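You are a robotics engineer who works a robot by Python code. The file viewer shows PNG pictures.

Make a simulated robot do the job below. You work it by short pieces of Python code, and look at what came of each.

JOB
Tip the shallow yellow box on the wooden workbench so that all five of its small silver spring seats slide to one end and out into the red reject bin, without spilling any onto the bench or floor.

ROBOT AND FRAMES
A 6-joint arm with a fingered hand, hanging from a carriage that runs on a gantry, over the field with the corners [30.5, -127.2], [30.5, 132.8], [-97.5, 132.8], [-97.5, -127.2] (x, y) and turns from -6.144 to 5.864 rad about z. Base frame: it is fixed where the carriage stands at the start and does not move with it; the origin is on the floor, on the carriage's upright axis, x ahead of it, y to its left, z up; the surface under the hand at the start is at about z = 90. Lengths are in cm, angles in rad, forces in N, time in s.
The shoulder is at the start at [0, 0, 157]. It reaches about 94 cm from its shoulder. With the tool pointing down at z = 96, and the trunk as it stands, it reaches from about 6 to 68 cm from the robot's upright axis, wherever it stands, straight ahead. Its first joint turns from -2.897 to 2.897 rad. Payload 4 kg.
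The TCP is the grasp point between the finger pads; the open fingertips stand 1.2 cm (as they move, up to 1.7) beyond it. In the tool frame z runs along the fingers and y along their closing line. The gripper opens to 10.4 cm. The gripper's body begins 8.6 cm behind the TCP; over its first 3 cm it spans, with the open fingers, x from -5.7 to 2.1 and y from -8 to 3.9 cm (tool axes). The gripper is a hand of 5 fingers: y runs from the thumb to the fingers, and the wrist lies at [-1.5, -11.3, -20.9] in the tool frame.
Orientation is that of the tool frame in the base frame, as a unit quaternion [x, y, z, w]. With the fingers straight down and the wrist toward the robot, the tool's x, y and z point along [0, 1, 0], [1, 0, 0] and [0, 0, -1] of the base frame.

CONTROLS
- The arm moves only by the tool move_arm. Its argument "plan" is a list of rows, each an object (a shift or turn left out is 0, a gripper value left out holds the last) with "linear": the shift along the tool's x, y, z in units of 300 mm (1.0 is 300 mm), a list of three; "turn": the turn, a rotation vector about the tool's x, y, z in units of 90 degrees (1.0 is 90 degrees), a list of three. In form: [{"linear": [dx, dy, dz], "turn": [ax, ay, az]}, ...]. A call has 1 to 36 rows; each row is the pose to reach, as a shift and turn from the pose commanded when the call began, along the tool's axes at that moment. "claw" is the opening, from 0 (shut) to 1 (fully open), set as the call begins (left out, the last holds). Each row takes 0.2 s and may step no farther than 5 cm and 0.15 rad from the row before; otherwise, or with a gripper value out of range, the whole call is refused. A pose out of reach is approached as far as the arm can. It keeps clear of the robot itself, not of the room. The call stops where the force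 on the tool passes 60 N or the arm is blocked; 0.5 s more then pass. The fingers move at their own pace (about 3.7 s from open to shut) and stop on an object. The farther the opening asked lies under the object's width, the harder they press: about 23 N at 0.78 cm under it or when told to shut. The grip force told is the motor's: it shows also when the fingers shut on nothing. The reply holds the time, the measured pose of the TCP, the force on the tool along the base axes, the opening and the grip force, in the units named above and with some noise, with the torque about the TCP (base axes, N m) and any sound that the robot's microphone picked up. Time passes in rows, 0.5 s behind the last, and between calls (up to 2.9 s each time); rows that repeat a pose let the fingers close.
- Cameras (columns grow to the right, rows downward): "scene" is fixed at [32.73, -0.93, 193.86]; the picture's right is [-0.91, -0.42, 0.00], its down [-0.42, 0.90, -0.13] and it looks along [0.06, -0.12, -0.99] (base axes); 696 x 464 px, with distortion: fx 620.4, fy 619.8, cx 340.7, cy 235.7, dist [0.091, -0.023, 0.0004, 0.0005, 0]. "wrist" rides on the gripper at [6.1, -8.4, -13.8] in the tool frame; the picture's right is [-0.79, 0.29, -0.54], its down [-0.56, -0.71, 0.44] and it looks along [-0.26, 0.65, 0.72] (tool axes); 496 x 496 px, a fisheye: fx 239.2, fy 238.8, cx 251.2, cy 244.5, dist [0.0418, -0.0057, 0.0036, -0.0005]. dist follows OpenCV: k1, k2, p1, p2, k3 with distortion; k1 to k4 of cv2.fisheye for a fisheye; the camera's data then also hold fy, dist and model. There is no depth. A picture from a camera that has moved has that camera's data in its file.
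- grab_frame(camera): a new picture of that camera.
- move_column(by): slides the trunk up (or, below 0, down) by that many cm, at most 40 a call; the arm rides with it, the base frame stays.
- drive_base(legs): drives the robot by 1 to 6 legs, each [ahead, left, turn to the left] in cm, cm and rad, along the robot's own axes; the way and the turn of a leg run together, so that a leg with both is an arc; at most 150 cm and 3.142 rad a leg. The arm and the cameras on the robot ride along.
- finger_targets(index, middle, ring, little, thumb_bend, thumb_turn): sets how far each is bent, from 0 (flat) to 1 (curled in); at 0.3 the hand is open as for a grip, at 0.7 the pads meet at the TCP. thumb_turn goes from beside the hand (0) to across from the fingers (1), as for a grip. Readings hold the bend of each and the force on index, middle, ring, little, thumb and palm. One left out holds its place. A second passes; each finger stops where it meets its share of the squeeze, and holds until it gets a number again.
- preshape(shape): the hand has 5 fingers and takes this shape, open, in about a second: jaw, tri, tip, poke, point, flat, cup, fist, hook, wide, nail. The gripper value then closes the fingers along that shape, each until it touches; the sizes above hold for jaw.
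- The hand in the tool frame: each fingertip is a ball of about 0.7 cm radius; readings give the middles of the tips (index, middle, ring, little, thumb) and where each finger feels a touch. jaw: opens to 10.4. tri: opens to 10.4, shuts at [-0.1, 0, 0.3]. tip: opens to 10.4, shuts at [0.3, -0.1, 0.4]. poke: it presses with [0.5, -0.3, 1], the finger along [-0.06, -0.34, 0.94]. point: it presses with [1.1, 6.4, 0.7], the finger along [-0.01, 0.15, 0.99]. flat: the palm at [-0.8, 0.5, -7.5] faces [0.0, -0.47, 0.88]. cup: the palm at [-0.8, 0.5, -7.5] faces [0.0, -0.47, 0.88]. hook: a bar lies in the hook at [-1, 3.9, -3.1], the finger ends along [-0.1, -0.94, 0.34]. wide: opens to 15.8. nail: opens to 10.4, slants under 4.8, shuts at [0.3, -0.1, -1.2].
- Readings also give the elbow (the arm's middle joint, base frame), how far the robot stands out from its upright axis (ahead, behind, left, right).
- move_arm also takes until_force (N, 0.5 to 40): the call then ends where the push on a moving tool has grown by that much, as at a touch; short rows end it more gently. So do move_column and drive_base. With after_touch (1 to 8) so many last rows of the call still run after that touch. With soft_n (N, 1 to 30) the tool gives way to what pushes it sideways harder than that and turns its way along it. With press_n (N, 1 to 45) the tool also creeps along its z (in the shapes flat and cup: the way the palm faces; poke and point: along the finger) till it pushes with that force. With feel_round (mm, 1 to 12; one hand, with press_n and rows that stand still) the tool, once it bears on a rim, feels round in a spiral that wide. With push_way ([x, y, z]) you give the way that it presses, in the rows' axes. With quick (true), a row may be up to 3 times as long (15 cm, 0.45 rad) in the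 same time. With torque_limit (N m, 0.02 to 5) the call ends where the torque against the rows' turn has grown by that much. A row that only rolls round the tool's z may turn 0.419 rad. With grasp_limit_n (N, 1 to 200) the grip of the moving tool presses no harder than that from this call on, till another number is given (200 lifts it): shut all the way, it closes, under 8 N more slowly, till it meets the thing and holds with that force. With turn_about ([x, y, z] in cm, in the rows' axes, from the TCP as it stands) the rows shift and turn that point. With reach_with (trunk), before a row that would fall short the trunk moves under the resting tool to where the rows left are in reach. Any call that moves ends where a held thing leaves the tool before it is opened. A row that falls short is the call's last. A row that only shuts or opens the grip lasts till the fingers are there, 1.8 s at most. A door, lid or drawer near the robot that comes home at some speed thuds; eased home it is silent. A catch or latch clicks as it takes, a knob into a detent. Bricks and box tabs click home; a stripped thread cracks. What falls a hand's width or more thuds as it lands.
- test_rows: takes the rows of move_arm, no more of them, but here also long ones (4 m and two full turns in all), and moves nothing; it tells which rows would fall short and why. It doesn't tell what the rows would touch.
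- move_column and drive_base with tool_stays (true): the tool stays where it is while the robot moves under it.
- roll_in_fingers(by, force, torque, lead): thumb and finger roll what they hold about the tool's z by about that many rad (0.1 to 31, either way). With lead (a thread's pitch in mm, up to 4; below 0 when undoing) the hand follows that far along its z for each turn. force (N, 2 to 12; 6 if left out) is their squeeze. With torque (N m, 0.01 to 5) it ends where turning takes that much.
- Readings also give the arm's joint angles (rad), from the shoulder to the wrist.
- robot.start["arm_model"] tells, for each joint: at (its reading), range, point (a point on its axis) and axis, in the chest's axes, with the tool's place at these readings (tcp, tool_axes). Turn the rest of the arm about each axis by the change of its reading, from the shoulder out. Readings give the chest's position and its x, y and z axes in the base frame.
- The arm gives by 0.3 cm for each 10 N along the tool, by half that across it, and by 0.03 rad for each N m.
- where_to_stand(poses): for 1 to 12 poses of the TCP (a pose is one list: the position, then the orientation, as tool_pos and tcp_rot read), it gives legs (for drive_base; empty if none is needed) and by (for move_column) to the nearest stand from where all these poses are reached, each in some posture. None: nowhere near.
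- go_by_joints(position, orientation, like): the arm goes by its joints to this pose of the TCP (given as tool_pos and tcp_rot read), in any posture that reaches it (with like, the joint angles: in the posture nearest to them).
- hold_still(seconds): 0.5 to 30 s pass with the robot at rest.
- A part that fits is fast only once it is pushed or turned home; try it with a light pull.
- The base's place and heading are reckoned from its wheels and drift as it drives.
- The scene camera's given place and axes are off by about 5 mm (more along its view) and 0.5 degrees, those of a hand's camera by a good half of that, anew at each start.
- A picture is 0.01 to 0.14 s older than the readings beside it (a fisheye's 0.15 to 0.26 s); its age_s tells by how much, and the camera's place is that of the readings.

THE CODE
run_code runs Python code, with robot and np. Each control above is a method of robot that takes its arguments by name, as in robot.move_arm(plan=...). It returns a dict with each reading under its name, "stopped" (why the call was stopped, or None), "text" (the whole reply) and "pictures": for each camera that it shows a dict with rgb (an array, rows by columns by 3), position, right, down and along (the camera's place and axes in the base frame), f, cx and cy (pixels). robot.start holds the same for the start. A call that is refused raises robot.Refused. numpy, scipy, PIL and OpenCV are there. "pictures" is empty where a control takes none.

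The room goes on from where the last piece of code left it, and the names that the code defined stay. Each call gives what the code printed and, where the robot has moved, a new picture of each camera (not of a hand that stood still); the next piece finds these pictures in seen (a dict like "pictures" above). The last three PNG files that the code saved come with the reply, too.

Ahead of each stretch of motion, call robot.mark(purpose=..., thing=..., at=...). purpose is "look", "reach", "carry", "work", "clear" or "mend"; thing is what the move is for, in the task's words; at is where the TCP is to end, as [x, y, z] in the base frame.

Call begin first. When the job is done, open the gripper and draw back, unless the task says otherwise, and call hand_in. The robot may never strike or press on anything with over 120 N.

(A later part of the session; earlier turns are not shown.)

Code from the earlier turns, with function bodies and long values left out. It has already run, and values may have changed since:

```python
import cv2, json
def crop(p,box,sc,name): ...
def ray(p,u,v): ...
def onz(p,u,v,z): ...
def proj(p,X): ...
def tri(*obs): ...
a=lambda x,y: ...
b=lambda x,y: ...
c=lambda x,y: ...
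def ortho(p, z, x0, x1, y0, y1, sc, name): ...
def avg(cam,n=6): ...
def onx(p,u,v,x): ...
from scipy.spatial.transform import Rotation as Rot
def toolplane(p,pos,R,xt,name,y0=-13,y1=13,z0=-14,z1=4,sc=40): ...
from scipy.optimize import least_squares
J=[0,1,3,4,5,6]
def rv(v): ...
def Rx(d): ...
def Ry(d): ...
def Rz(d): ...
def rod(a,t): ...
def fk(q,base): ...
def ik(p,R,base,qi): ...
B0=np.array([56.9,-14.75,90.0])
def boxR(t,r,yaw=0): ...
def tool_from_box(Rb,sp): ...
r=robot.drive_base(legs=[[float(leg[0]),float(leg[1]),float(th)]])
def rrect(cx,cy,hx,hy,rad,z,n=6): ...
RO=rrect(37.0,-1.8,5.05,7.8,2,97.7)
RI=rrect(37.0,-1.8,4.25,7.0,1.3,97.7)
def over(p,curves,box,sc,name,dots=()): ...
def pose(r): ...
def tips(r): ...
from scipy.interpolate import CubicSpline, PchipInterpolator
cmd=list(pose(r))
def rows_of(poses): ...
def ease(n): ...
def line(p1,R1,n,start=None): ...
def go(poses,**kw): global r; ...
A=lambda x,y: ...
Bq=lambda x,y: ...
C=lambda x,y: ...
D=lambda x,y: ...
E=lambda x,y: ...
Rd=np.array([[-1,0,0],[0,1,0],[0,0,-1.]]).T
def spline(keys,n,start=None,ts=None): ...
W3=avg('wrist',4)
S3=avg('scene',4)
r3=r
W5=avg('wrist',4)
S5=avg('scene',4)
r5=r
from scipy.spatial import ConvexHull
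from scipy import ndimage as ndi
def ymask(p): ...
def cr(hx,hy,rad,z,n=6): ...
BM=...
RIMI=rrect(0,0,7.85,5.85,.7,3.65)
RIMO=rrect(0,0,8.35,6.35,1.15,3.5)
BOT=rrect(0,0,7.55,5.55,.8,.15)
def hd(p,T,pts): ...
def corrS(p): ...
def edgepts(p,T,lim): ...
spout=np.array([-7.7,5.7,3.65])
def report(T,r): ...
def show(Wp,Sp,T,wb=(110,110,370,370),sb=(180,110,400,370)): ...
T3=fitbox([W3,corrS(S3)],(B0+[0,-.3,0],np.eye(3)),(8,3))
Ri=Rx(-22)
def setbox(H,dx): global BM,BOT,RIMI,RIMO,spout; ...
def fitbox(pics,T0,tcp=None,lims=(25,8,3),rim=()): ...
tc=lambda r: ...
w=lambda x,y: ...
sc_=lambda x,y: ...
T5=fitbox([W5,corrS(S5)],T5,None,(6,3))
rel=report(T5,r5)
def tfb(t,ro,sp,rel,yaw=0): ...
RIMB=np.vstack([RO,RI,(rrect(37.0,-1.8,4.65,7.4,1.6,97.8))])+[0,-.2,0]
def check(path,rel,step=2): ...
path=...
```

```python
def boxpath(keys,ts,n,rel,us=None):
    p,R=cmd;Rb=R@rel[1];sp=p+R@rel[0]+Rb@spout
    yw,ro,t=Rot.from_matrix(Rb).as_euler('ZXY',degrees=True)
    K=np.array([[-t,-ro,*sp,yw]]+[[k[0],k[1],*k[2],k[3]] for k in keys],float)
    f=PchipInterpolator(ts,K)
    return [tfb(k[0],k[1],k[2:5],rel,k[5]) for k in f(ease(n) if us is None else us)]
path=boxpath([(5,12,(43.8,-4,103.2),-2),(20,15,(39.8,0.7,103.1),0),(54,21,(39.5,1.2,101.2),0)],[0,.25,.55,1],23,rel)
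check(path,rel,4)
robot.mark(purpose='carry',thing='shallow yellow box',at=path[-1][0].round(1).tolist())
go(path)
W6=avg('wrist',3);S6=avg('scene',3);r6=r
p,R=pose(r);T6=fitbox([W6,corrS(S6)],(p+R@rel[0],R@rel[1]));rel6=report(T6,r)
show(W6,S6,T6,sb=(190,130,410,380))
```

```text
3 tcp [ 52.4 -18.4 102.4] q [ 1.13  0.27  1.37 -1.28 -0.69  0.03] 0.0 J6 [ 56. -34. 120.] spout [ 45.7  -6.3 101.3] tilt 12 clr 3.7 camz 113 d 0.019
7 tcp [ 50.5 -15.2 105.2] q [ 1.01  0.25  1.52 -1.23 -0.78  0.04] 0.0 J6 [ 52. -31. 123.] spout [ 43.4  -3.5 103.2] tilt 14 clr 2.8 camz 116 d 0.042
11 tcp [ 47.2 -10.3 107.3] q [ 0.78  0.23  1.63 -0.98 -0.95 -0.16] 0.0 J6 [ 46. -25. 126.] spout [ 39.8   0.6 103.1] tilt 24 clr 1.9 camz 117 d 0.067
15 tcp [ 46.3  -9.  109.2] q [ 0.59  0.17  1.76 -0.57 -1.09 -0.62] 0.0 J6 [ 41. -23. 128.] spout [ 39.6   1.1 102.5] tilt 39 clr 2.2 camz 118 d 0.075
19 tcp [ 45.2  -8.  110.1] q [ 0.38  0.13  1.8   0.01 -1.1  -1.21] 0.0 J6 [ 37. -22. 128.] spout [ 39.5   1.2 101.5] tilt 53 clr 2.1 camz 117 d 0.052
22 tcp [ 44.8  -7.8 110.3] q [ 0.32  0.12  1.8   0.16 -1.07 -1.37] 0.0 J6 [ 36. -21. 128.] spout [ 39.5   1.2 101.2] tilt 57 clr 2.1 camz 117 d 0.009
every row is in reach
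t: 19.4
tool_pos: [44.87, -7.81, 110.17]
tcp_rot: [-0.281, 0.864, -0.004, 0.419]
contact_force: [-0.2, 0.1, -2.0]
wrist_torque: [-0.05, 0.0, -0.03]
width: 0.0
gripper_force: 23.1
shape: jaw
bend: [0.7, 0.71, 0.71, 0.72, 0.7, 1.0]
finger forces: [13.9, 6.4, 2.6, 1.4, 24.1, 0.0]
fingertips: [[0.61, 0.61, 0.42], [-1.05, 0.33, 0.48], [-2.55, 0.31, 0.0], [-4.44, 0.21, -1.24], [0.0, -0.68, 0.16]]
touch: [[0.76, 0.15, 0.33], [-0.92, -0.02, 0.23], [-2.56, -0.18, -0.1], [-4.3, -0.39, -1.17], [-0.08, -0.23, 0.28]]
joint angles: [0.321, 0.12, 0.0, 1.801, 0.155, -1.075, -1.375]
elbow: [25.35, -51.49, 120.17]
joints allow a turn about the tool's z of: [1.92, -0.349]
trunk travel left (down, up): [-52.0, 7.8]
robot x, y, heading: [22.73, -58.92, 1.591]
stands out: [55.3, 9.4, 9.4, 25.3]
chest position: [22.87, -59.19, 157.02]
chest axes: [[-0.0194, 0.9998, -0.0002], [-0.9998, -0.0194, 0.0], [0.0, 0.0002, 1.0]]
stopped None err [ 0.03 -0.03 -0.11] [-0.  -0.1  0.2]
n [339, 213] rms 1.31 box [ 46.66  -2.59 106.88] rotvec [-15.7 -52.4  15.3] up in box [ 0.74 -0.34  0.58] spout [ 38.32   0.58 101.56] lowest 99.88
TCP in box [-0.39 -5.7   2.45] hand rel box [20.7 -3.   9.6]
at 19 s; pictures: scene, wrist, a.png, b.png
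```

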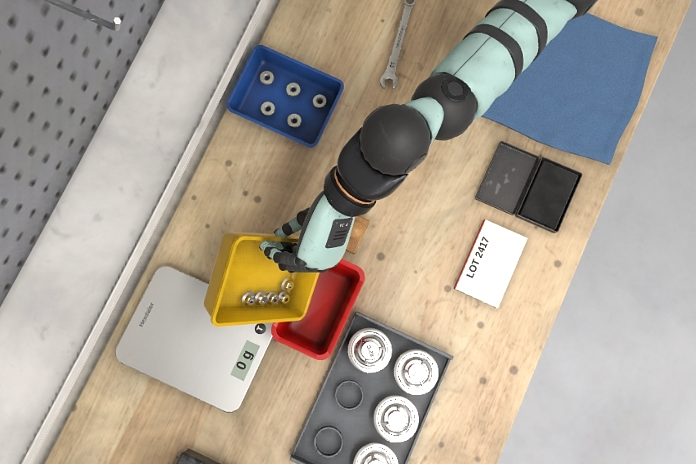

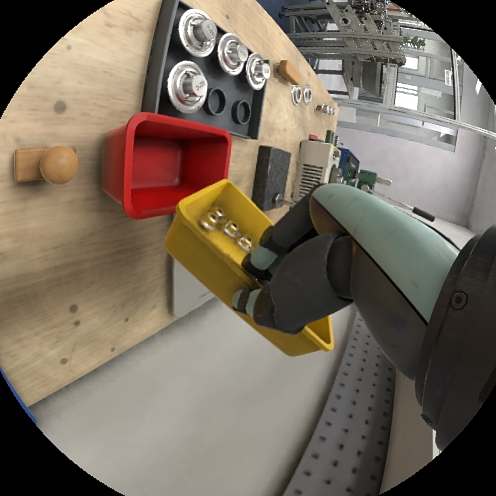

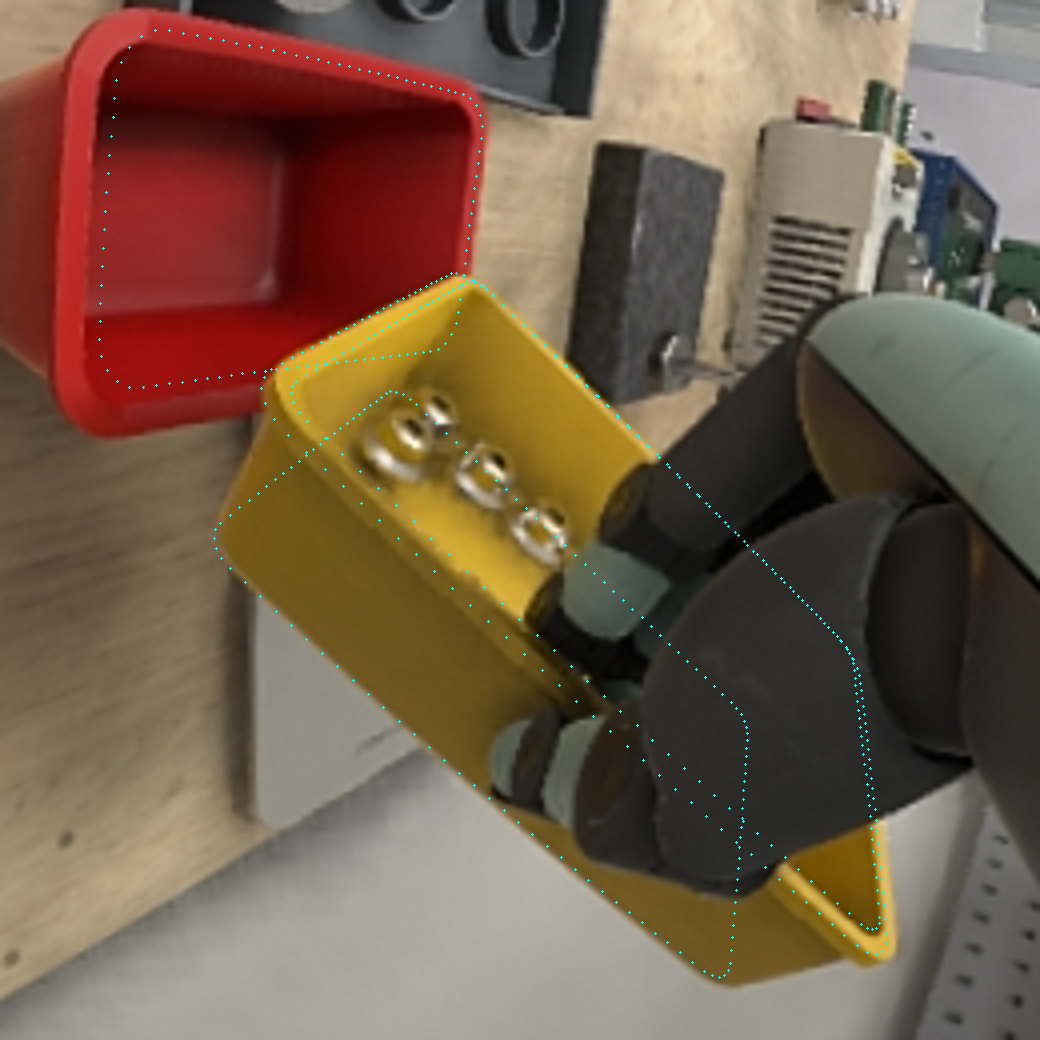

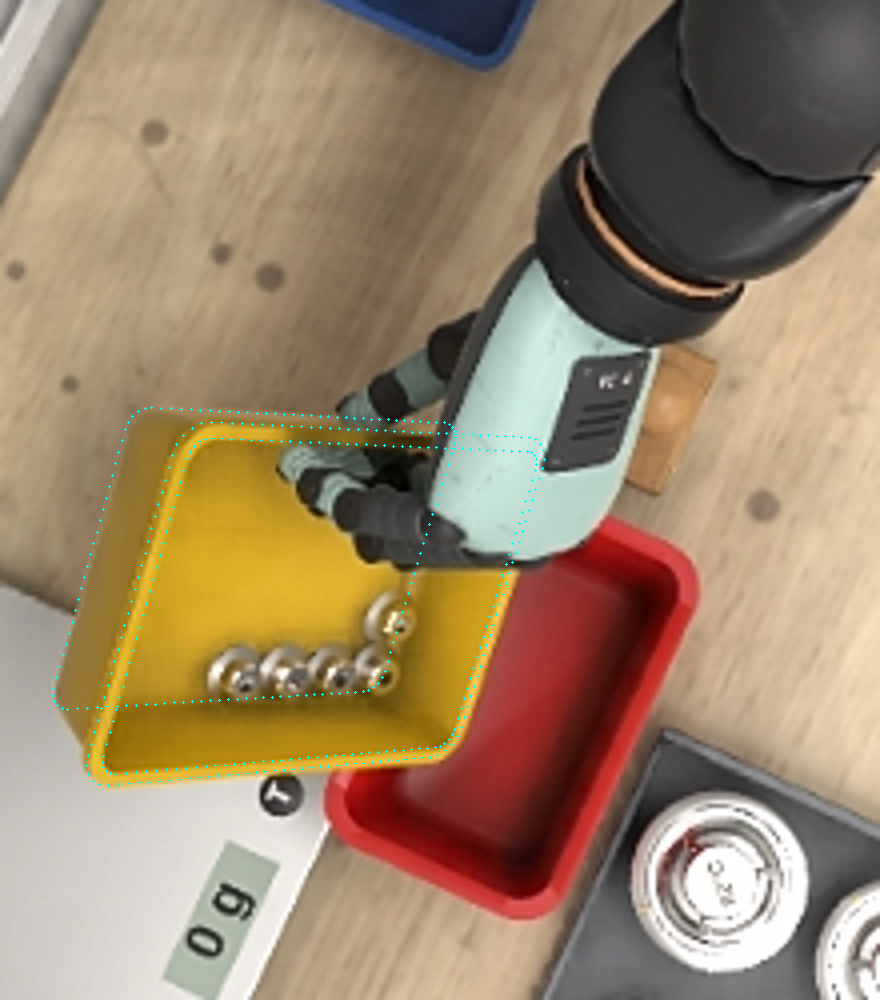

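```python
lipc=np.array([-7.85,0,4.0]);PIN=np.array([-.35,-5.7,2.45])
def relat(rel,nz0,nz,k=14):
    Rr=rel[1]@Rx(k*(nz0-nz));return (rel[0]+rel[1]@PIN-Rr@PIN,Rr)
EQ=ConvexHull(BM).equations
RIMB=np.vstack([RO,RI,(rrect(37.0,-1.8,4.65,7.4,1.6,97.75))])+[0.1,-.35,0]
def clr(pb,Rb): return (((RIMB-pb)@Rb)@EQ[:,:3].T+EQ[:,3]).max(1).min()
def state(rel):
    p,R=cmd;Rb=R@rel[1];yw,ro,t=Rot.from_matrix(Rb).as_euler('ZXY',degrees=True)
    return [-t,-ro,*(p+R@rel[0]+Rb@lipc),yw],Rb[2,2]
def lippath(keys,ts,us,rel,verbose=2,k=14):
    s0,nz0=state(rel);print('now',np.round(s0,1))
    f=PchipInterpolator(ts,np.array([s0]+keys,float));out=[]
    q=np.array(r['joint angles']);base=list(r['chest position'])+[r['robot x, y, heading'][2]];pv=tuple(cmd)
    for i,kk in enumerate(f(us)):
        Rb=boxR(kk[0],kk[1],kk[5]);pb=kk[2:5]-Rb@lipc;rl=relat(rel,nz0,Rb[2,2],k)
        R=Rb@rl[1].T;p=pb-R@rl[0];out.append((p,R));q,e=ik(p,R,base,q)
        if i%verbose==verbose-1 or i==len(us)-1: print(i,kk.round(1),'q',q[J].round(2),round(e,1),'J6',fk(q,base)[2][4].round(0),'cam',(p+R@[6.1,-8.4,-13.8]).round(0),'clr',round(clr(pb,Rb),1),'rigid',round(clr(p+R@rel[0],R@rel[1]),1),(p+R@rel[0]+R@rel[1]@spout).round(1),'d',round(Rot.from_matrix(R@pv[1].T).magnitude(),3))
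        pv=(p,R)
    print(robot.test_rows(plan=rows_of(out))['text'].split('\n')[0])
    return out
w=lambda x,y:(W6,110+(x+.5)/4-.5,110+(y+.5)/4-.5)
print('bin inner edges',[onz(*w(*u),97.7).round(1)[:2] for u in((93,200),(300,62),(466,180),(180,385))])
path=lippath([[57,4,39.2,-2.1,101.0,0],[62,-11,39.2,-2.0,101.2,0]],[0,.5,1],ease(12),rel6)
```

```text
bin inner edges [array([36.8, -9.1]), array([32.9, -3.2]), array([35.5,  4.7]), array([41.3, -6.3])]
now [ 51.7  20.1  38.8  -4.7 103.5   6.6]
1 [ 52.5  17.6  38.9  -4.2 103.    5.1] q [ 0.31  0.1   1.78  0.18 -0.99 -1.36] 0.0 J6 [ 35. -22. 126.] cam [ 35. -21. 116.] clr 1.8 rigid 1.8 [ 38.5   1.3 101.3] d 0.036
3 [ 54.5  11.6  39.1  -2.9 101.7   1.9] q [ 0.27  0.06  1.73  0.24 -0.79 -1.33] 0.0 J6 [ 34. -23. 123.] cam [ 34. -21. 112.] clr 1.2 rigid 1.2 [ 39.    2.7 100.7] d 0.066
5 [ 57.    4.   39.2  -2.1 101.    0. ] q [ 0.23  0.    1.68  0.27 -0.55 -1.28] 0.0 J6 [ 33. -24. 119.] cam [ 34. -21. 109.] clr 1.4 rigid 1.3 [ 39.4   3.6 100.7] d 0.07
7 [ 59.4  -3.4  39.2  -2.  101.    0. ] q [ 0.22 -0.05  1.64  0.27 -0.33 -1.23] 0.0 J6 [ 32. -26. 116.] cam [ 33. -22. 106.] clr 1.6 rigid 1.6 [ 39.5   3.7 101.4] d 0.063
9 [ 61.3  -8.8  39.2  -2.  101.1   0. ] q [ 0.21 -0.07  1.59  0.29 -0.16 -1.19] 0.0 J6 [ 31. -27. 114.] cam [ 33. -22. 104.] clr 1.4 rigid 1.4 [ 39.5   3.7 102. ] d 0.043
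11 [ 62.  -11.   39.2  -2.  101.2   0. ] q [ 0.2  -0.08  1.56  0.3  -0.1  -1.18] 0.0 J6 [ 31. -28. 113.] cam [ 33. -22. 104.] clr 1.3 rigid 1.3 [ 39.6   3.6 102.3] d 0.01
every row is in reach
at 19 s; pictures: scene, wrist
```

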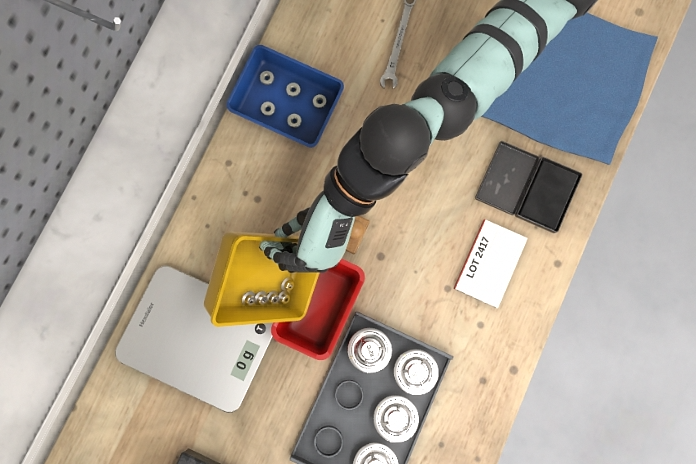

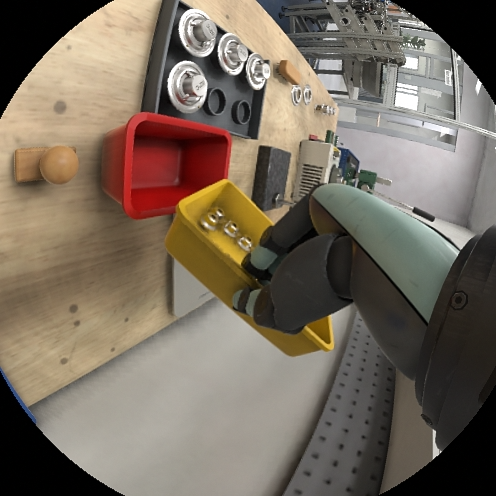

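```python
path=lippath([[56.5,4,39.2,-2.2,101.0,0],[61,-11,39.2,-2.0,101.2,0]],[0,.5,1],ease(12),rel6,12)
robot.mark(purpose='work',thing='shallow yellow box',at=path[-1][0].round(1).tolist())
go(path)
W7=avg('wrist',3);S7=avg('scene',3);r7=r
p,R=pose(r);T7=fitbox([W7,corrS(S7)],(p+R@rel6[0],R@rel6[1]));rel7=report(T7,r)
show(W7,S7,T7,sb=(210,150,410,380))
```

```text
now [ 51.7  20.1  38.8  -4.7 103.5   6.6]
11 [ 61.  -11.   39.2  -2.  101.2   0. ] q [ 0.21 -0.08  1.57  0.27 -0.1  -1.16] 0.0 J6 [ 31. -28. 113.] cam [ 33. -22. 104.] clr 1.3 rigid 1.2 [ 39.5   3.6 102.3] d 0.01
every row is in reach
t: 22.3
tool_pos: [43.93, -8.81, 105.82]
tcp_rot: [-0.107, 0.821, 0.181, 0.531]
contact_force: [0.0, -0.5, -1.6]
wrist_torque: [-0.1, 0.01, 0.0]
width: 0.0
gripper_force: 22.6
shape: jaw
bend: [0.71, 0.71, 0.71, 0.72, 0.7, 1.0]
finger forces: [12.0, 5.5, 2.5, 1.1, 21.5, 0.1]
fingertips: [[0.56, 0.44, 0.37], [-0.97, 0.42, 0.28], [-2.55, 0.31, 0.0], [-4.44, 0.21, -1.24], [0.01, -0.82, 0.29]]
touch: [[0.61, 0.0, 0.33], [-0.93, -0.16, 0.37], [-2.61, -0.16, 0.09], [-4.27, -0.19, -1.07], [-0.12, -0.36, 0.25]]
joint angles: [0.22, -0.082, 0.0, 1.571, 0.265, -0.105, -1.162]
elbow: [23.01, -58.35, 119.04]
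joints allow a turn about the tool's z of: [1.047, -1.396]
trunk travel left (down, up): [-52.0, 7.8]
robot x, y, heading: [22.73, -58.92, 1.591]
stands out: [53.0, 9.4, 9.4, 24.2]
chest position: [22.87, -59.18, 157.02]
chest axes: [[-0.0194, 0.9998, 0.0], [-0.9998, -0.0194, 0.0], [0.0, 0.0, 1.0]]
stopped None err [ 0.    0.01 -0.07] [-0.1  0.2  0.1]
n [266, 243] rms 0.87 box [ 45.44  -3.06 106.05] rotvec [ 10.9 -62.    2.3] up in box [0.88 0.14 0.45] spout [ 37.61   2.31 101.86] lowest 98.98
TCP in box [-0.55 -5.41  1.93] hand rel box [14.4 -2.8  3.6]
at 22 s; pictures: scene, wrist, a.png, b.png
```

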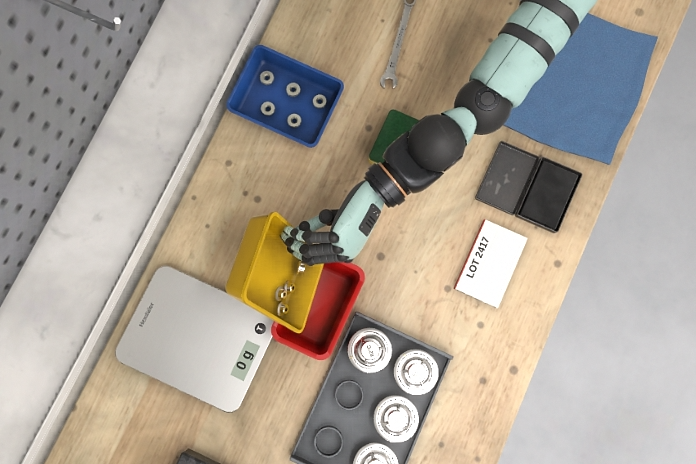

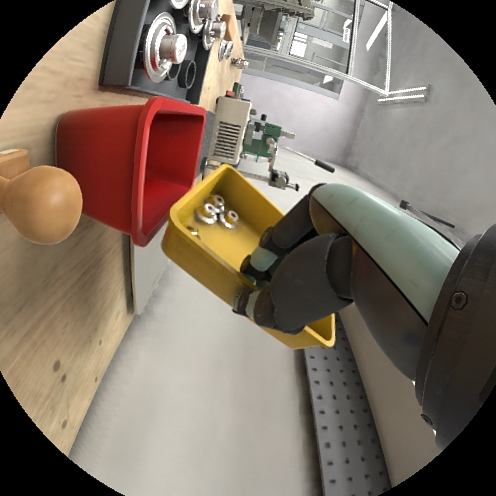

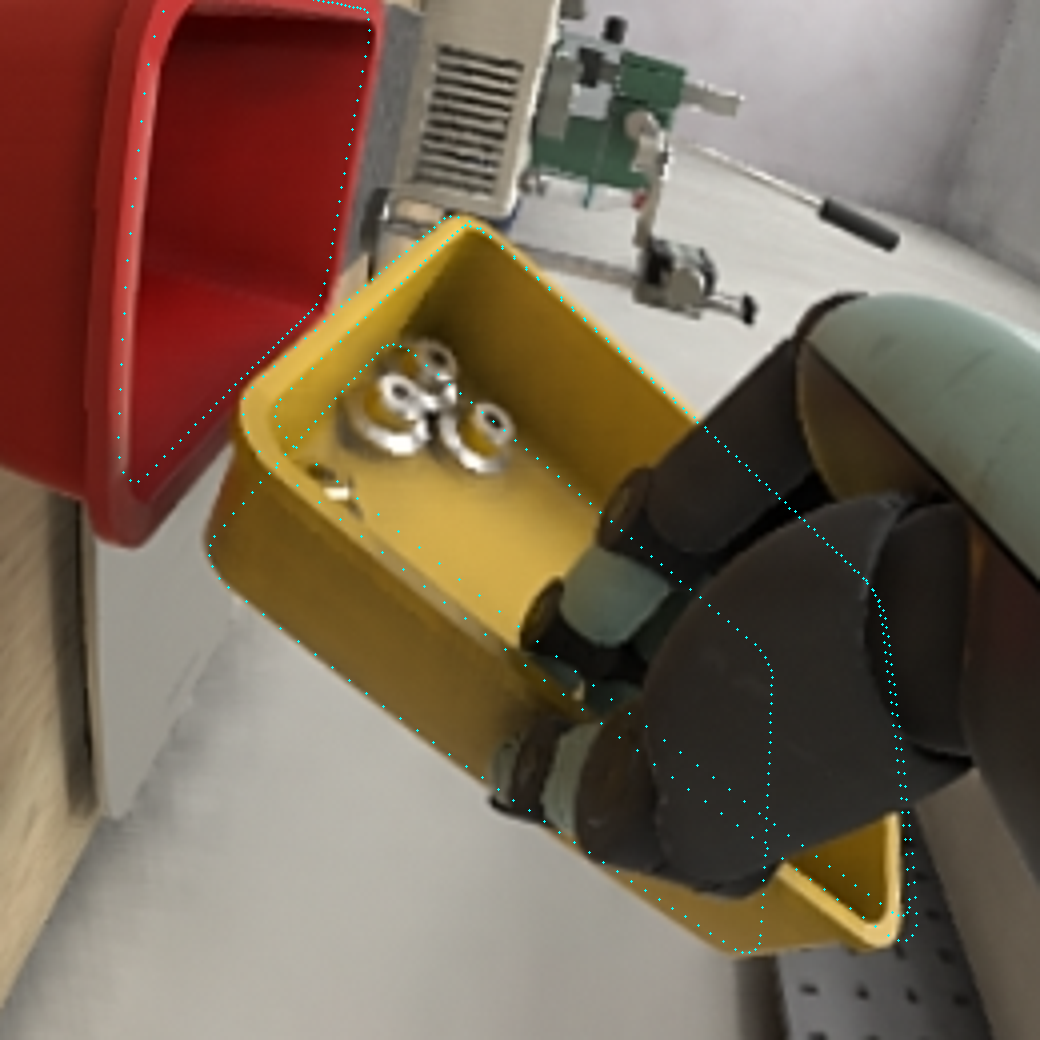

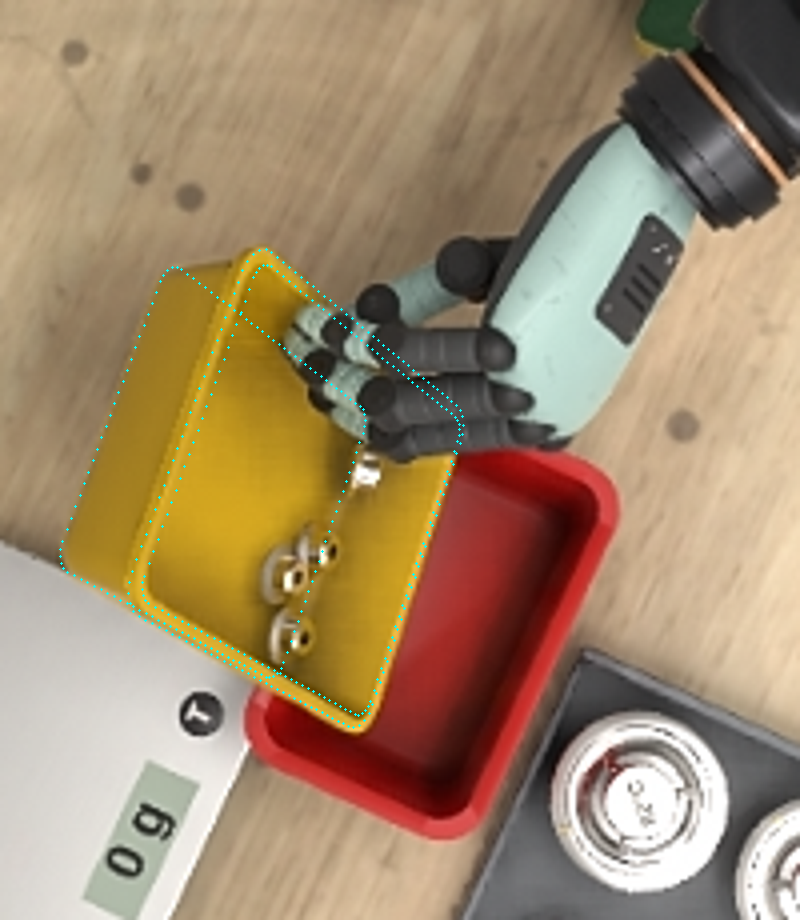

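```python
T7b=fitbox([W7,corrS(S7)],T7,tc(r7),(12,6));rel7=report(T7b,r7)
w=lambda x,y:(W7,110+(x+.5)/4-.5,110+(y+.5)/4-.5);sc_=lambda x,y:(corrS(S7),210+(x+.5)/4-.5,150+(y+.5)/4-.5)
print(tri(w(467,233),sc_(360,713)))
n=34;v=np.minimum(1,np.minimum((np.arange(n)+.7)/3,(n-np.arange(n)-.3)/3));us=np.cumsum(v)/v.sum()
KP=[[66,3,39.0,-2.5,100.7,1],[71,11,39.2,-2.4,100.9,0],[90,11,39.2,-2.4,99.9,0],[105,11,39.2,-2.4,99.5,0],[118,13,39.2,-2.4,99.6,0]];TP=[0,.14,.27,.56,.81,1]
path=lippath(KP,TP,us,rel7)
crop(S7,(230,190,400,380),5,'a.png')
```

```text
n [324, 254] rms 1.7 box [ 45.48  -2.99 106.03] rotvec [ 11.3 -61.8   2.3] up in box [0.88 0.14 0.46] spout [ 37.62   2.39 101.89] lowest 98.95
TCP in box [-0.53 -5.48  2.  ] hand rel box [14.1 -2.9  3.8]
(array([ 37.8 ,   2.34, 101.77]), [0.05, 0.05])
now [ 62.7  -8.2  38.3  -3.2 101.    7.3]
1 [ 63.2  -5.9  38.5  -3.  100.9   5.7] q [ 0.17 -0.06  1.57  0.35 -0.16 -1.19] 0.0 J6 [ 31. -27. 114.] cam [ 33. -22. 104.] clr 1.5 rigid 1.5 [ 38.    2.6 101.6] d 0.035
3 [ 64.5  -1.   38.8  -2.7 100.8   2.5] q [ 0.09 -0.01  1.56  0.52 -0.26 -1.28] 0.0 J6 [ 29. -25. 115.] cam [ 32. -20. 106.] clr 1.8 rigid 1.8 [ 38.7   3.  101. ] d 0.056
5 [ 66.3   3.7  39.   -2.5 100.7   0.9] q [ 0.04  0.04  1.55  0.63 -0.34 -1.38] 0.0 J6 [ 28. -23. 117.] cam [ 31. -20. 107.] clr 1.6 rigid 1.6 [ 39.1   3.2 100.4] d 0.046
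7 [ 68.5   8.7  39.2  -2.4 100.8   0.2] q [-0.    0.09  1.53  0.73 -0.41 -1.5 ] 0.0 J6 [ 27. -21. 118.] cam [ 31. -19. 108.] clr 1.5 rigid 1.4 [ 39.4   3.3 100. ] d 0.05
9 [ 71.3  11.   39.2  -2.4 100.9   0. ] q [-0.03  0.12  1.51  0.79 -0.41 -1.58] 0.0 J6 [ 26. -20. 118.] cam [ 30. -18. 108.] clr 1.5 rigid 1.4 [39.6  3.2 99.8] d 0.028
11 [ 74.9  11.   39.2  -2.4 100.8   0. ] q [-0.06  0.13  1.47  0.83 -0.34 -1.61] 0.0 J6 [ 25. -20. 117.] cam [ 30. -18. 108.] clr 1.5 rigid 1.4 [39.8  3.3 99.7] d 0.034
13 [ 79.2  11.   39.2  -2.4 100.5   0. ] q [-0.1   0.14  1.4   0.88 -0.26 -1.63] 0.0 J6 [ 24. -20. 116.] cam [ 30. -18. 107.] clr 1.5 rigid 1.3 [40.   3.3 99.4] d 0.039
15 [ 83.7  11.   39.2  -2.4 100.2   0. ] q [-0.14  0.16  1.33  0.92 -0.17 -1.64] 0.0 J6 [ 23. -20. 114.] cam [ 29. -18. 106.] clr 1.3 rigid 1.1 [40.2  3.3 99.2] d 0.041
17 [ 88.2  11.   39.2  -2.4 100.    0. ] q [-0.17  0.18  1.24  0.97 -0.09 -1.65] 0.0 J6 [ 22. -20. 113.] cam [ 29. -18. 105.] clr 1.2 rigid 0.9 [40.4  3.3 99. ] d 0.039
19 [92.2 11.  39.2 -2.4 99.8  0. ] q [-0.19  0.21  1.16  1.01 -0.   -1.64] 0.0 J6 [ 21. -20. 111.] cam [ 29. -18. 104.] clr 1.2 rigid 0.8 [40.6  3.3 98.9] d 0.035
21 [95.9 11.  39.2 -2.4 99.7  0. ] q [-0.21  0.24  1.06  1.05  0.07 -1.63] 0.0 J6 [ 20. -20. 110.] cam [ 28. -18. 103.] clr 1.2 rigid 0.7 [40.7  3.4 98.9] d 0.034
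23 [99.7 11.  39.2 -2.4 99.6  0. ] q [-0.23  0.27  0.94  1.09  0.15 -1.6 ] 0.0 J6 [ 20. -20. 109.] cam [ 28. -18. 102.] clr 1.2 rigid 0.7 [40.9  3.4 98.9] d 0.034
25 [103.5  11.   39.2  -2.4  99.5   0. ] q [-0.25  0.33  0.8   1.15  0.24 -1.55] 0.0 J6 [ 19. -20. 107.] cam [ 28. -18. 101.] clr 1.2 rigid 0.8 [41.   3.4 99. ] d 0.035
27 [107.6  11.1  39.2  -2.4  99.5   0. ] q [-0.27  0.43  0.53  1.23  0.34 -1.42] 0.0 J6 [ 19. -20. 106.] cam [ 28. -18. 100.] clr 1.3 rigid 0.9 [41.2  3.4 99.1] d 0.037
29 [111.9  11.8  39.2  -2.4  99.5   0. ] q [-0.28  0.49  0.35  1.29  0.41 -1.36] 0.8 J6 [ 19. -20. 105.] cam [ 28. -18. 100.] clr 1.3 rigid 1.1 [41.3  3.5 99.3] d 0.039
31 [116.2  12.6  39.2  -2.4  99.6   0. ] q [-0.28  0.47  0.37  1.3   0.45 -1.41] 1.8 J6 [ 19. -21. 105.] cam [ 28. -18.  99.] clr 1.3 rigid 1.2 [41.4  3.5 99.5] d 0.036
33 [118.   13.   39.2  -2.4  99.6   0. ] q [-0.28  0.47  0.37  1.3   0.46 -1.43] 2.1 J6 [ 19. -21. 105.] cam [ 28. -18.  99.] clr 1.3 rigid 1.3 [41.4  3.5 99.6] d 0.01
would fall short: row 30, 31, 32, 33, 34 (row 30: the arm can't take that pose from this posture; short by 0.3 cm and 0.035 rad; the last pose is in reach with the trunk moved by -5.0 cm; with reach_with the robot looks for a place from which the rows are in reach)
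at 22 s; pictures: scene, wrist, a.png
```

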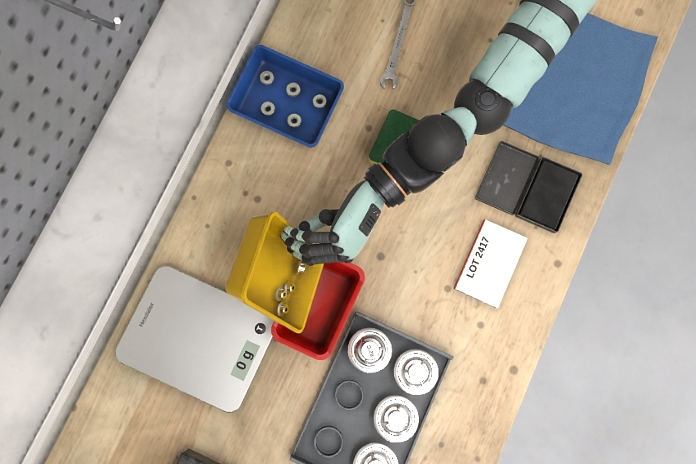

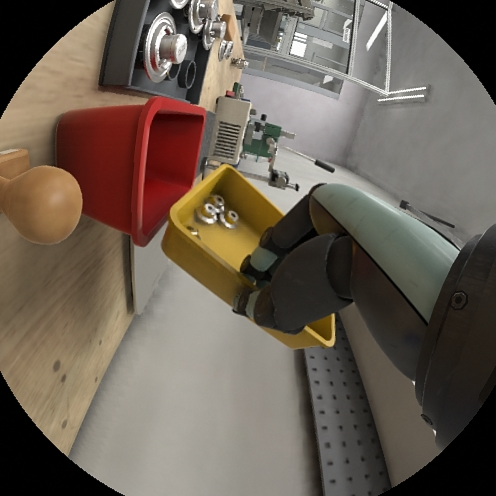

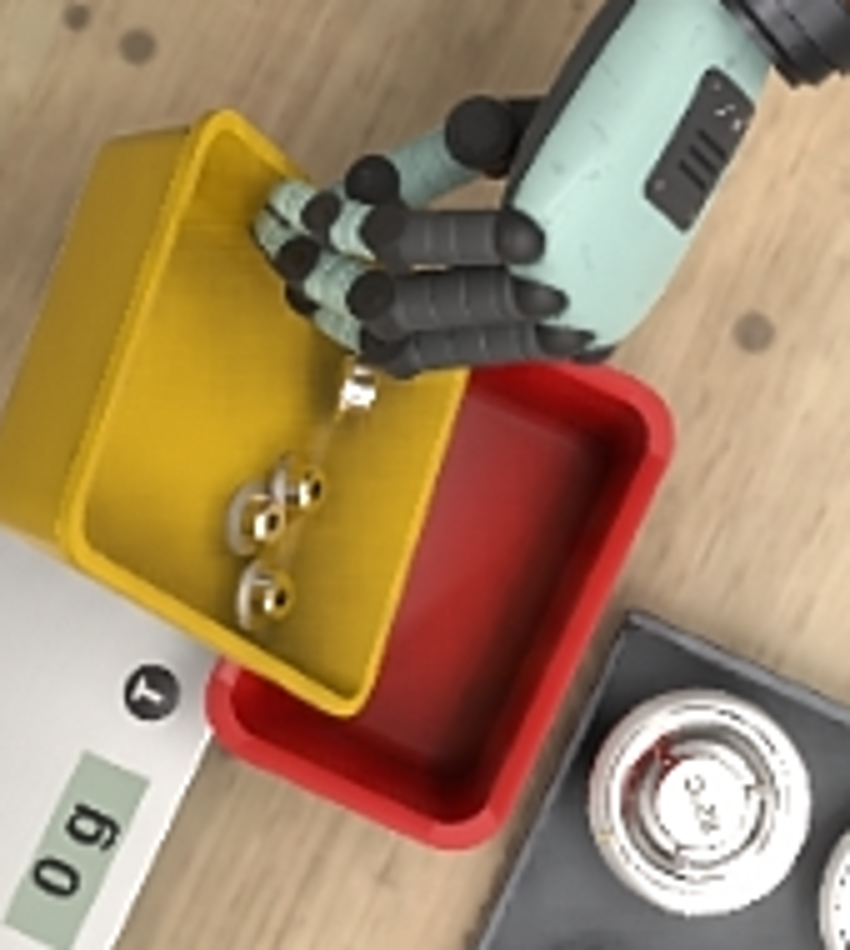

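```python
KP=[[66,3,38.8,-2.5,100.7,7],[71,11,39.0,-2.4,100.8,7],[90,12,39.0,-2.4,99.9,7],[104,13,39.0,-2.5,99.7,7.5],[115,17,39.0,-2.6,100.2,8]];TP=[0,.14,.27,.57,.81,1]
path=lippath(KP,TP,us,rel7)
```

```text
now [ 62.7  -8.2  38.3  -3.2 101.    7.3]
1 [ 63.2  -5.9  38.4  -3.  100.9   7.2] q [ 0.2  -0.07  1.58  0.29 -0.15 -1.2 ] 0.0 J6 [ 31. -27. 114.] cam [ 33. -22. 104.] clr 1.5 rigid 1.5 [ 37.8   2.6 101.6] d 0.028
3 [ 64.5  -1.   38.6  -2.7 100.8   7.1] q [ 0.17 -0.03  1.59  0.36 -0.26 -1.28] 0.0 J6 [ 31. -26. 115.] cam [ 33. -21. 106.] clr 1.8 rigid 1.8 [ 38.1   3.  101. ] d 0.048
5 [ 66.3   3.7  38.8  -2.5 100.7   7. ] q [ 0.13  0.    1.59  0.43 -0.34 -1.38] 0.0 J6 [ 30. -24. 117.] cam [ 33. -20. 107.] clr 1.5 rigid 1.5 [ 38.3   3.2 100.4] d 0.044
7 [ 68.6   8.6  38.9  -2.4 100.8   7. ] q [ 0.09  0.04  1.59  0.51 -0.42 -1.49] 0.0 J6 [ 29. -23. 118.] cam [ 33. -20. 108.] clr 1.4 rigid 1.3 [38.5  3.2 99.9] d 0.049
9 [ 71.3  11.   39.   -2.4 100.8   7. ] q [ 0.06  0.07  1.57  0.58 -0.42 -1.57] 0.0 J6 [ 28. -22. 118.] cam [ 32. -19. 108.] clr 1.4 rigid 1.3 [38.7  3.3 99.7] d 0.029
11 [ 74.8  11.4  39.   -2.4 100.7   7. ] q [ 0.02  0.07  1.54  0.63 -0.37 -1.61] 0.0 J6 [ 27. -22. 117.] cam [ 32. -19. 108.] clr 1.4 rigid 1.3 [38.9  3.3 99.6] d 0.033
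13 [ 78.9  11.6  39.   -2.4 100.5   7. ] q [-0.02  0.08  1.49  0.68 -0.29 -1.65] 0.0 J6 [ 26. -22. 116.] cam [ 31. -19. 107.] clr 1.4 rigid 1.2 [39.1  3.3 99.3] d 0.038
15 [ 83.3  11.7  39.   -2.4 100.2   7. ] q [-0.06  0.09  1.44  0.73 -0.2  -1.68] 0.0 J6 [ 25. -22. 115.] cam [ 31. -19. 106.] clr 1.4 rigid 1.1 [39.3  3.4 99.1] d 0.039
17 [ 87.6  11.9  39.   -2.4 100.    7. ] q [-0.09  0.1   1.37  0.77 -0.11 -1.7 ] 0.0 J6 [ 24. -22. 113.] cam [ 31. -19. 105.] clr 1.3 rigid 1.0 [39.5  3.4 98.9] d 0.038
19 [91.5 12.1 39.  -2.4 99.9  7. ] q [-0.12  0.11  1.31  0.81 -0.04 -1.72] 0.0 J6 [ 23. -22. 112.] cam [ 30. -19. 104.] clr 1.4 rigid 1.0 [39.6  3.4 98.8] d 0.035
21 [95.3 12.3 39.  -2.4 99.8  7.1] q [-0.14  0.13  1.25  0.85  0.04 -1.73] 0.0 J6 [ 23. -22. 111.] cam [ 30. -19. 103.] clr 1.5 rigid 1.1 [39.8  3.5 98.8] d 0.033
23 [99.  12.5 39.  -2.5 99.7  7.3] q [-0.16  0.14  1.18  0.88  0.12 -1.73] 0.0 J6 [ 22. -22. 109.] cam [ 30. -19. 103.] clr 1.5 rigid 1.1 [39.9  3.5 98.9] d 0.033
25 [102.6  12.8  39.   -2.5  99.7   7.4] q [-0.18  0.16  1.11  0.91  0.19 -1.73] 0.0 J6 [ 22. -22. 108.] cam [ 30. -19. 102.] clr 1.5 rigid 1.1 [40.   3.5 99. ] d 0.033
27 [106.3  13.5  39.   -2.5  99.7   7.6] q [-0.19  0.19  1.03  0.94  0.26 -1.73] 0.0 J6 [ 21. -22. 107.] cam [ 30. -19. 101.] clr 1.5 rigid 1.2 [40.1  3.5 99.1] d 0.033
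29 [110.   14.7  39.   -2.6  99.9   7.8] q [-0.2   0.21  0.96  0.97  0.32 -1.75] 0.0 J6 [ 21. -22. 106.] cam [ 30. -19. 101.] clr 1.6 rigid 1.4 [40.2  3.5 99.3] d 0.034
31 [113.5  16.3  39.   -2.6 100.1   7.9] q [-0.21  0.22  0.91  0.98  0.37 -1.77] 0.0 J6 [ 21. -22. 106.] cam [ 30. -19. 101.] clr 1.7 rigid 1.6 [40.3  3.5 99.5] d 0.032
33 [115.   17.   39.   -2.6 100.2   8. ] q [-0.21  0.23  0.89  0.98  0.39 -1.79] 0.0 J6 [ 21. -22. 105.] cam [ 30. -19. 101.] clr 1.7 rigid 1.7 [40.3  3.5 99.6] d 0.008
every row is in reach
at 22 s; pictures: scene, wrist
```

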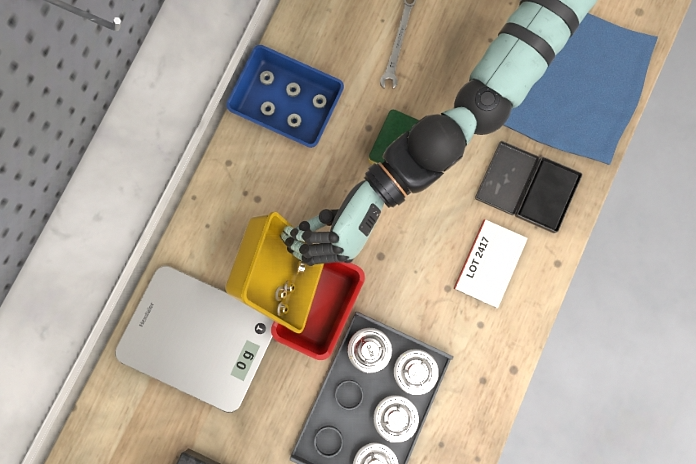

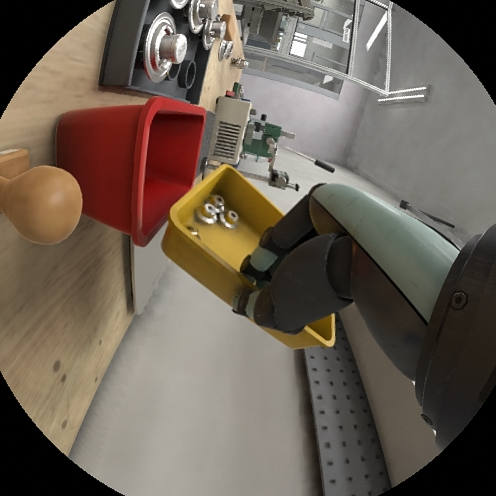

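```python
robot.mark(purpose='work',thing='shallow yellow box',at=path[-1][0].round(1).tolist())
path=lippath(KP,TP,ease(12)*0.385,rel7,12)
go(path)
W8=avg('wrist',3);S8=avg('scene',3);r8=r
p,R=pose(r);T8=fitbox([W8,corrS(S8)],(p+R@rel7[0],R@rel7[1]),tc(r),(25,12,6));rel8=report(T8,r)
print(np.round(state(rel8)[0],1))
show(W8,S8,T8,wb=(100,90,360,360),sb=(220,170,420,380))
```

```text
now [ 62.7  -8.2  38.3  -3.2 101.    7.3]
11 [ 77.6  11.5  39.   -2.4 100.5   7. ] q [-0.01  0.08  1.51  0.67 -0.31 -1.64] 0.0 J6 [ 27. -22. 117.] cam [ 32. -19. 107.] clr 1.4 rigid 1.3 [39.   3.3 99.4] d 0.009
every row is in reach
t: 25.0
tool_pos: [42.74, -6.13, 108.28]
tcp_rot: [-0.195, 0.751, 0.013, 0.631]
contact_force: [0.2, 0.0, -1.0]
wrist_torque: [-0.05, 0.02, 0.04]
width: 0.0
gripper_force: 23.6
shape: jaw
bend: [0.71, 0.71, 0.71, 0.72, 0.7, 1.0]
finger forces: [12.2, 5.4, 2.8, 1.0, 21.2, 0.0]
fingertips: [[0.56, 0.44, 0.37], [-0.97, 0.42, 0.28], [-2.55, 0.31, 0.0], [-4.28, 0.13, -1.19], [0.01, -0.82, 0.29]]
touch: [[0.67, 0.01, 0.31], [-1.0, -0.09, 0.34], [-2.55, -0.24, -0.03], [-4.33, -0.28, -1.09], [-0.14, -0.3, 0.34]]
joint angles: [-0.007, 0.075, 0.0, 1.511, 0.667, -0.318, -1.644]
elbow: [22.56, -52.41, 119.73]
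joints allow a turn about the tool's z of: [1.047, -1.047]
trunk travel left (down, up): [-52.0, 7.8]
robot x, y, heading: [22.73, -58.92, 1.591]
stands out: [56.8, 9.4, 9.4, 22.5]
chest position: [22.87, -59.18, 157.02]
chest axes: [[-0.0194, 0.9998, 0.0], [-0.9998, -0.0194, 0.0], [0.0, 0.0, 1.0]]
stopped None err [ 0.02 -0.06 -0.  ] [-0.1  0.  -0. ]
n [285, 198] rms 1.99 box [ 44.63   0.2  106.91] rotvec [ -0.  -80.3  14.3] up in box [ 0.97 -0.15  0.17] spout [38.62  3.83 99.27] lowest 98.67
TCP in box [-0.05 -6.    2.7 ] hand rel box [7.3 0.4 6.1]
[ 80.    8.4  39.6  -1.7 100.   10. ]
at 25 s; pictures: scene, wrist, a.png, b.png
```

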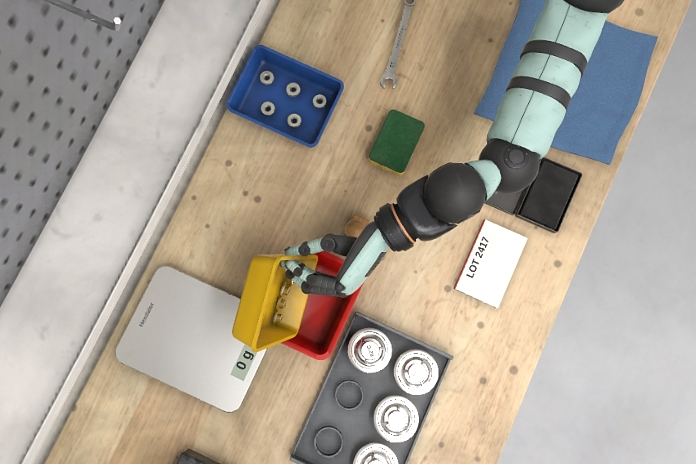

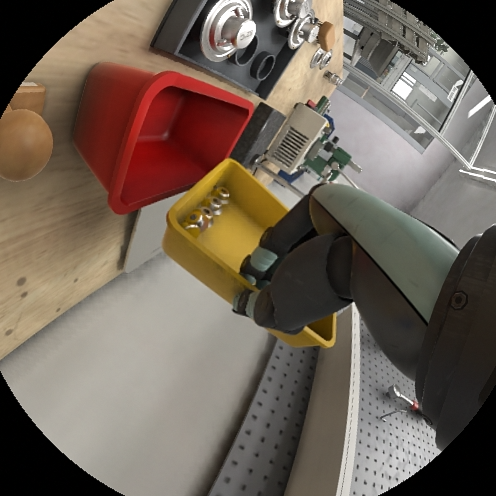

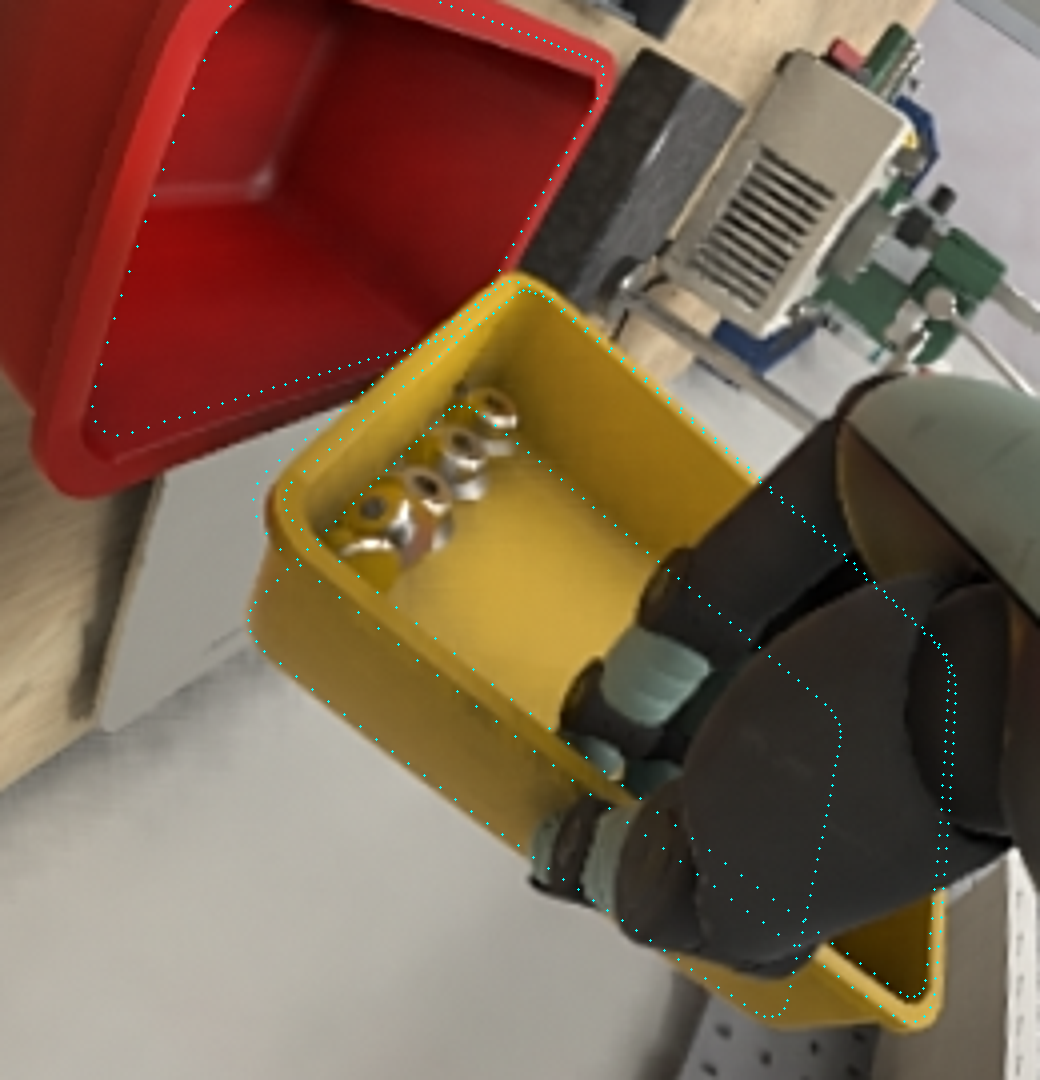

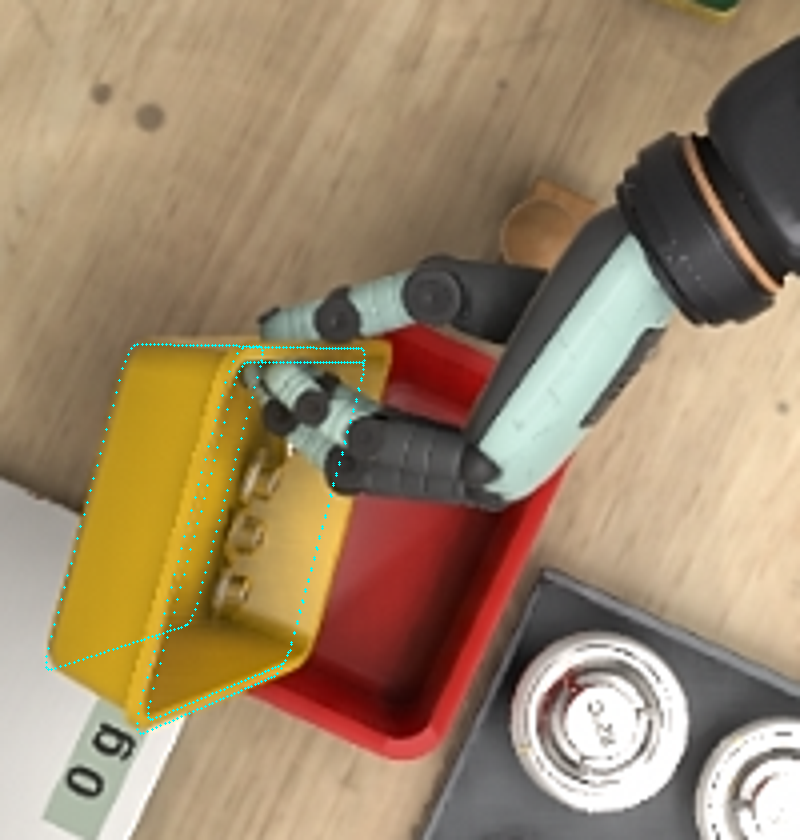

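```python
w=lambda x,y:(W8,100+(x+.5)/4-.5,90+(y+.5)/4-.5);sc_=lambda x,y:(corrS(S8),220+(x+.5)/4-.5,170+(y+.5)/4-.5)
print(tri(w(520,292),sc_(303,657)),tri(w(308,515),sc_(372,360)),tri(w(912,996),sc_(245,362)))
obs=[(w(520,292),[-7.65,5.65,4]),(w(308,515),[-7.65,-5.65,4]),(w(912,996),[7.65,-5.65,4]),(sc_(303,657),[-7.65,5.65,4]),(sc_(372,360),[-7.65,-5.65,4]),(sc_(150,708),[7.65,5.65,4]),(sc_(245,362),[7.65,-5.65,4])]
p,R=pose(r);Tb=(p+R@rel7[0],R@rel7[1]);mk=lambda x:(Tb[0]+x[:3],rv(x[3:]/10)@Tb[1])
o=least_squares(lambda x:np.concatenate([proj(ob[0],mk(x)[0]+mk(x)[1]@X)[0]-ob[1:] for ob,X in obs]),np.zeros(6))
print(o.fun.round(1));T8=mk(o.x);rel8=report(T8,r);print(np.round(state(rel8)[0],1))
print('bin in scene',onz(*sc_(405,735),97.7))
show(W8,S8,T8,wb=(100,90,360,360),sb=(220,170,420,380))
```

```text
(array([38.39,  3.42, 99.19]), [0.32, 0.32]) (array([ 40.31,  -7.5 , 101.6 ]), [0.06, 0.06]) (array([ 42.78,  -4.8 , 115.71]), [0.04, 0.04])
[ 3.  -1.1 -3.8 -1.1  2.7  1.4 -1.8 -1.8  0.6  0.  -1.7  1.4 -2.1  1.5]
box [ 4.4560e+01 -5.0000e-02  1.0697e+02] rotvec [ -1.8 -78.8  14.9] up in box [ 0.96 -0.17  0.2 ] spout [38.42  3.42 99.35] lowest 98.76
TCP in box [-0.26 -5.79  2.51] hand rel box [ 7.9 -1.4  4.8]
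[ 78.4   9.9  39.3  -2.1 100.2   9.6]
bin in scene [33.3912599   4.58239752 97.7       ]
at 25 s; pictures: a.png, b.png
```

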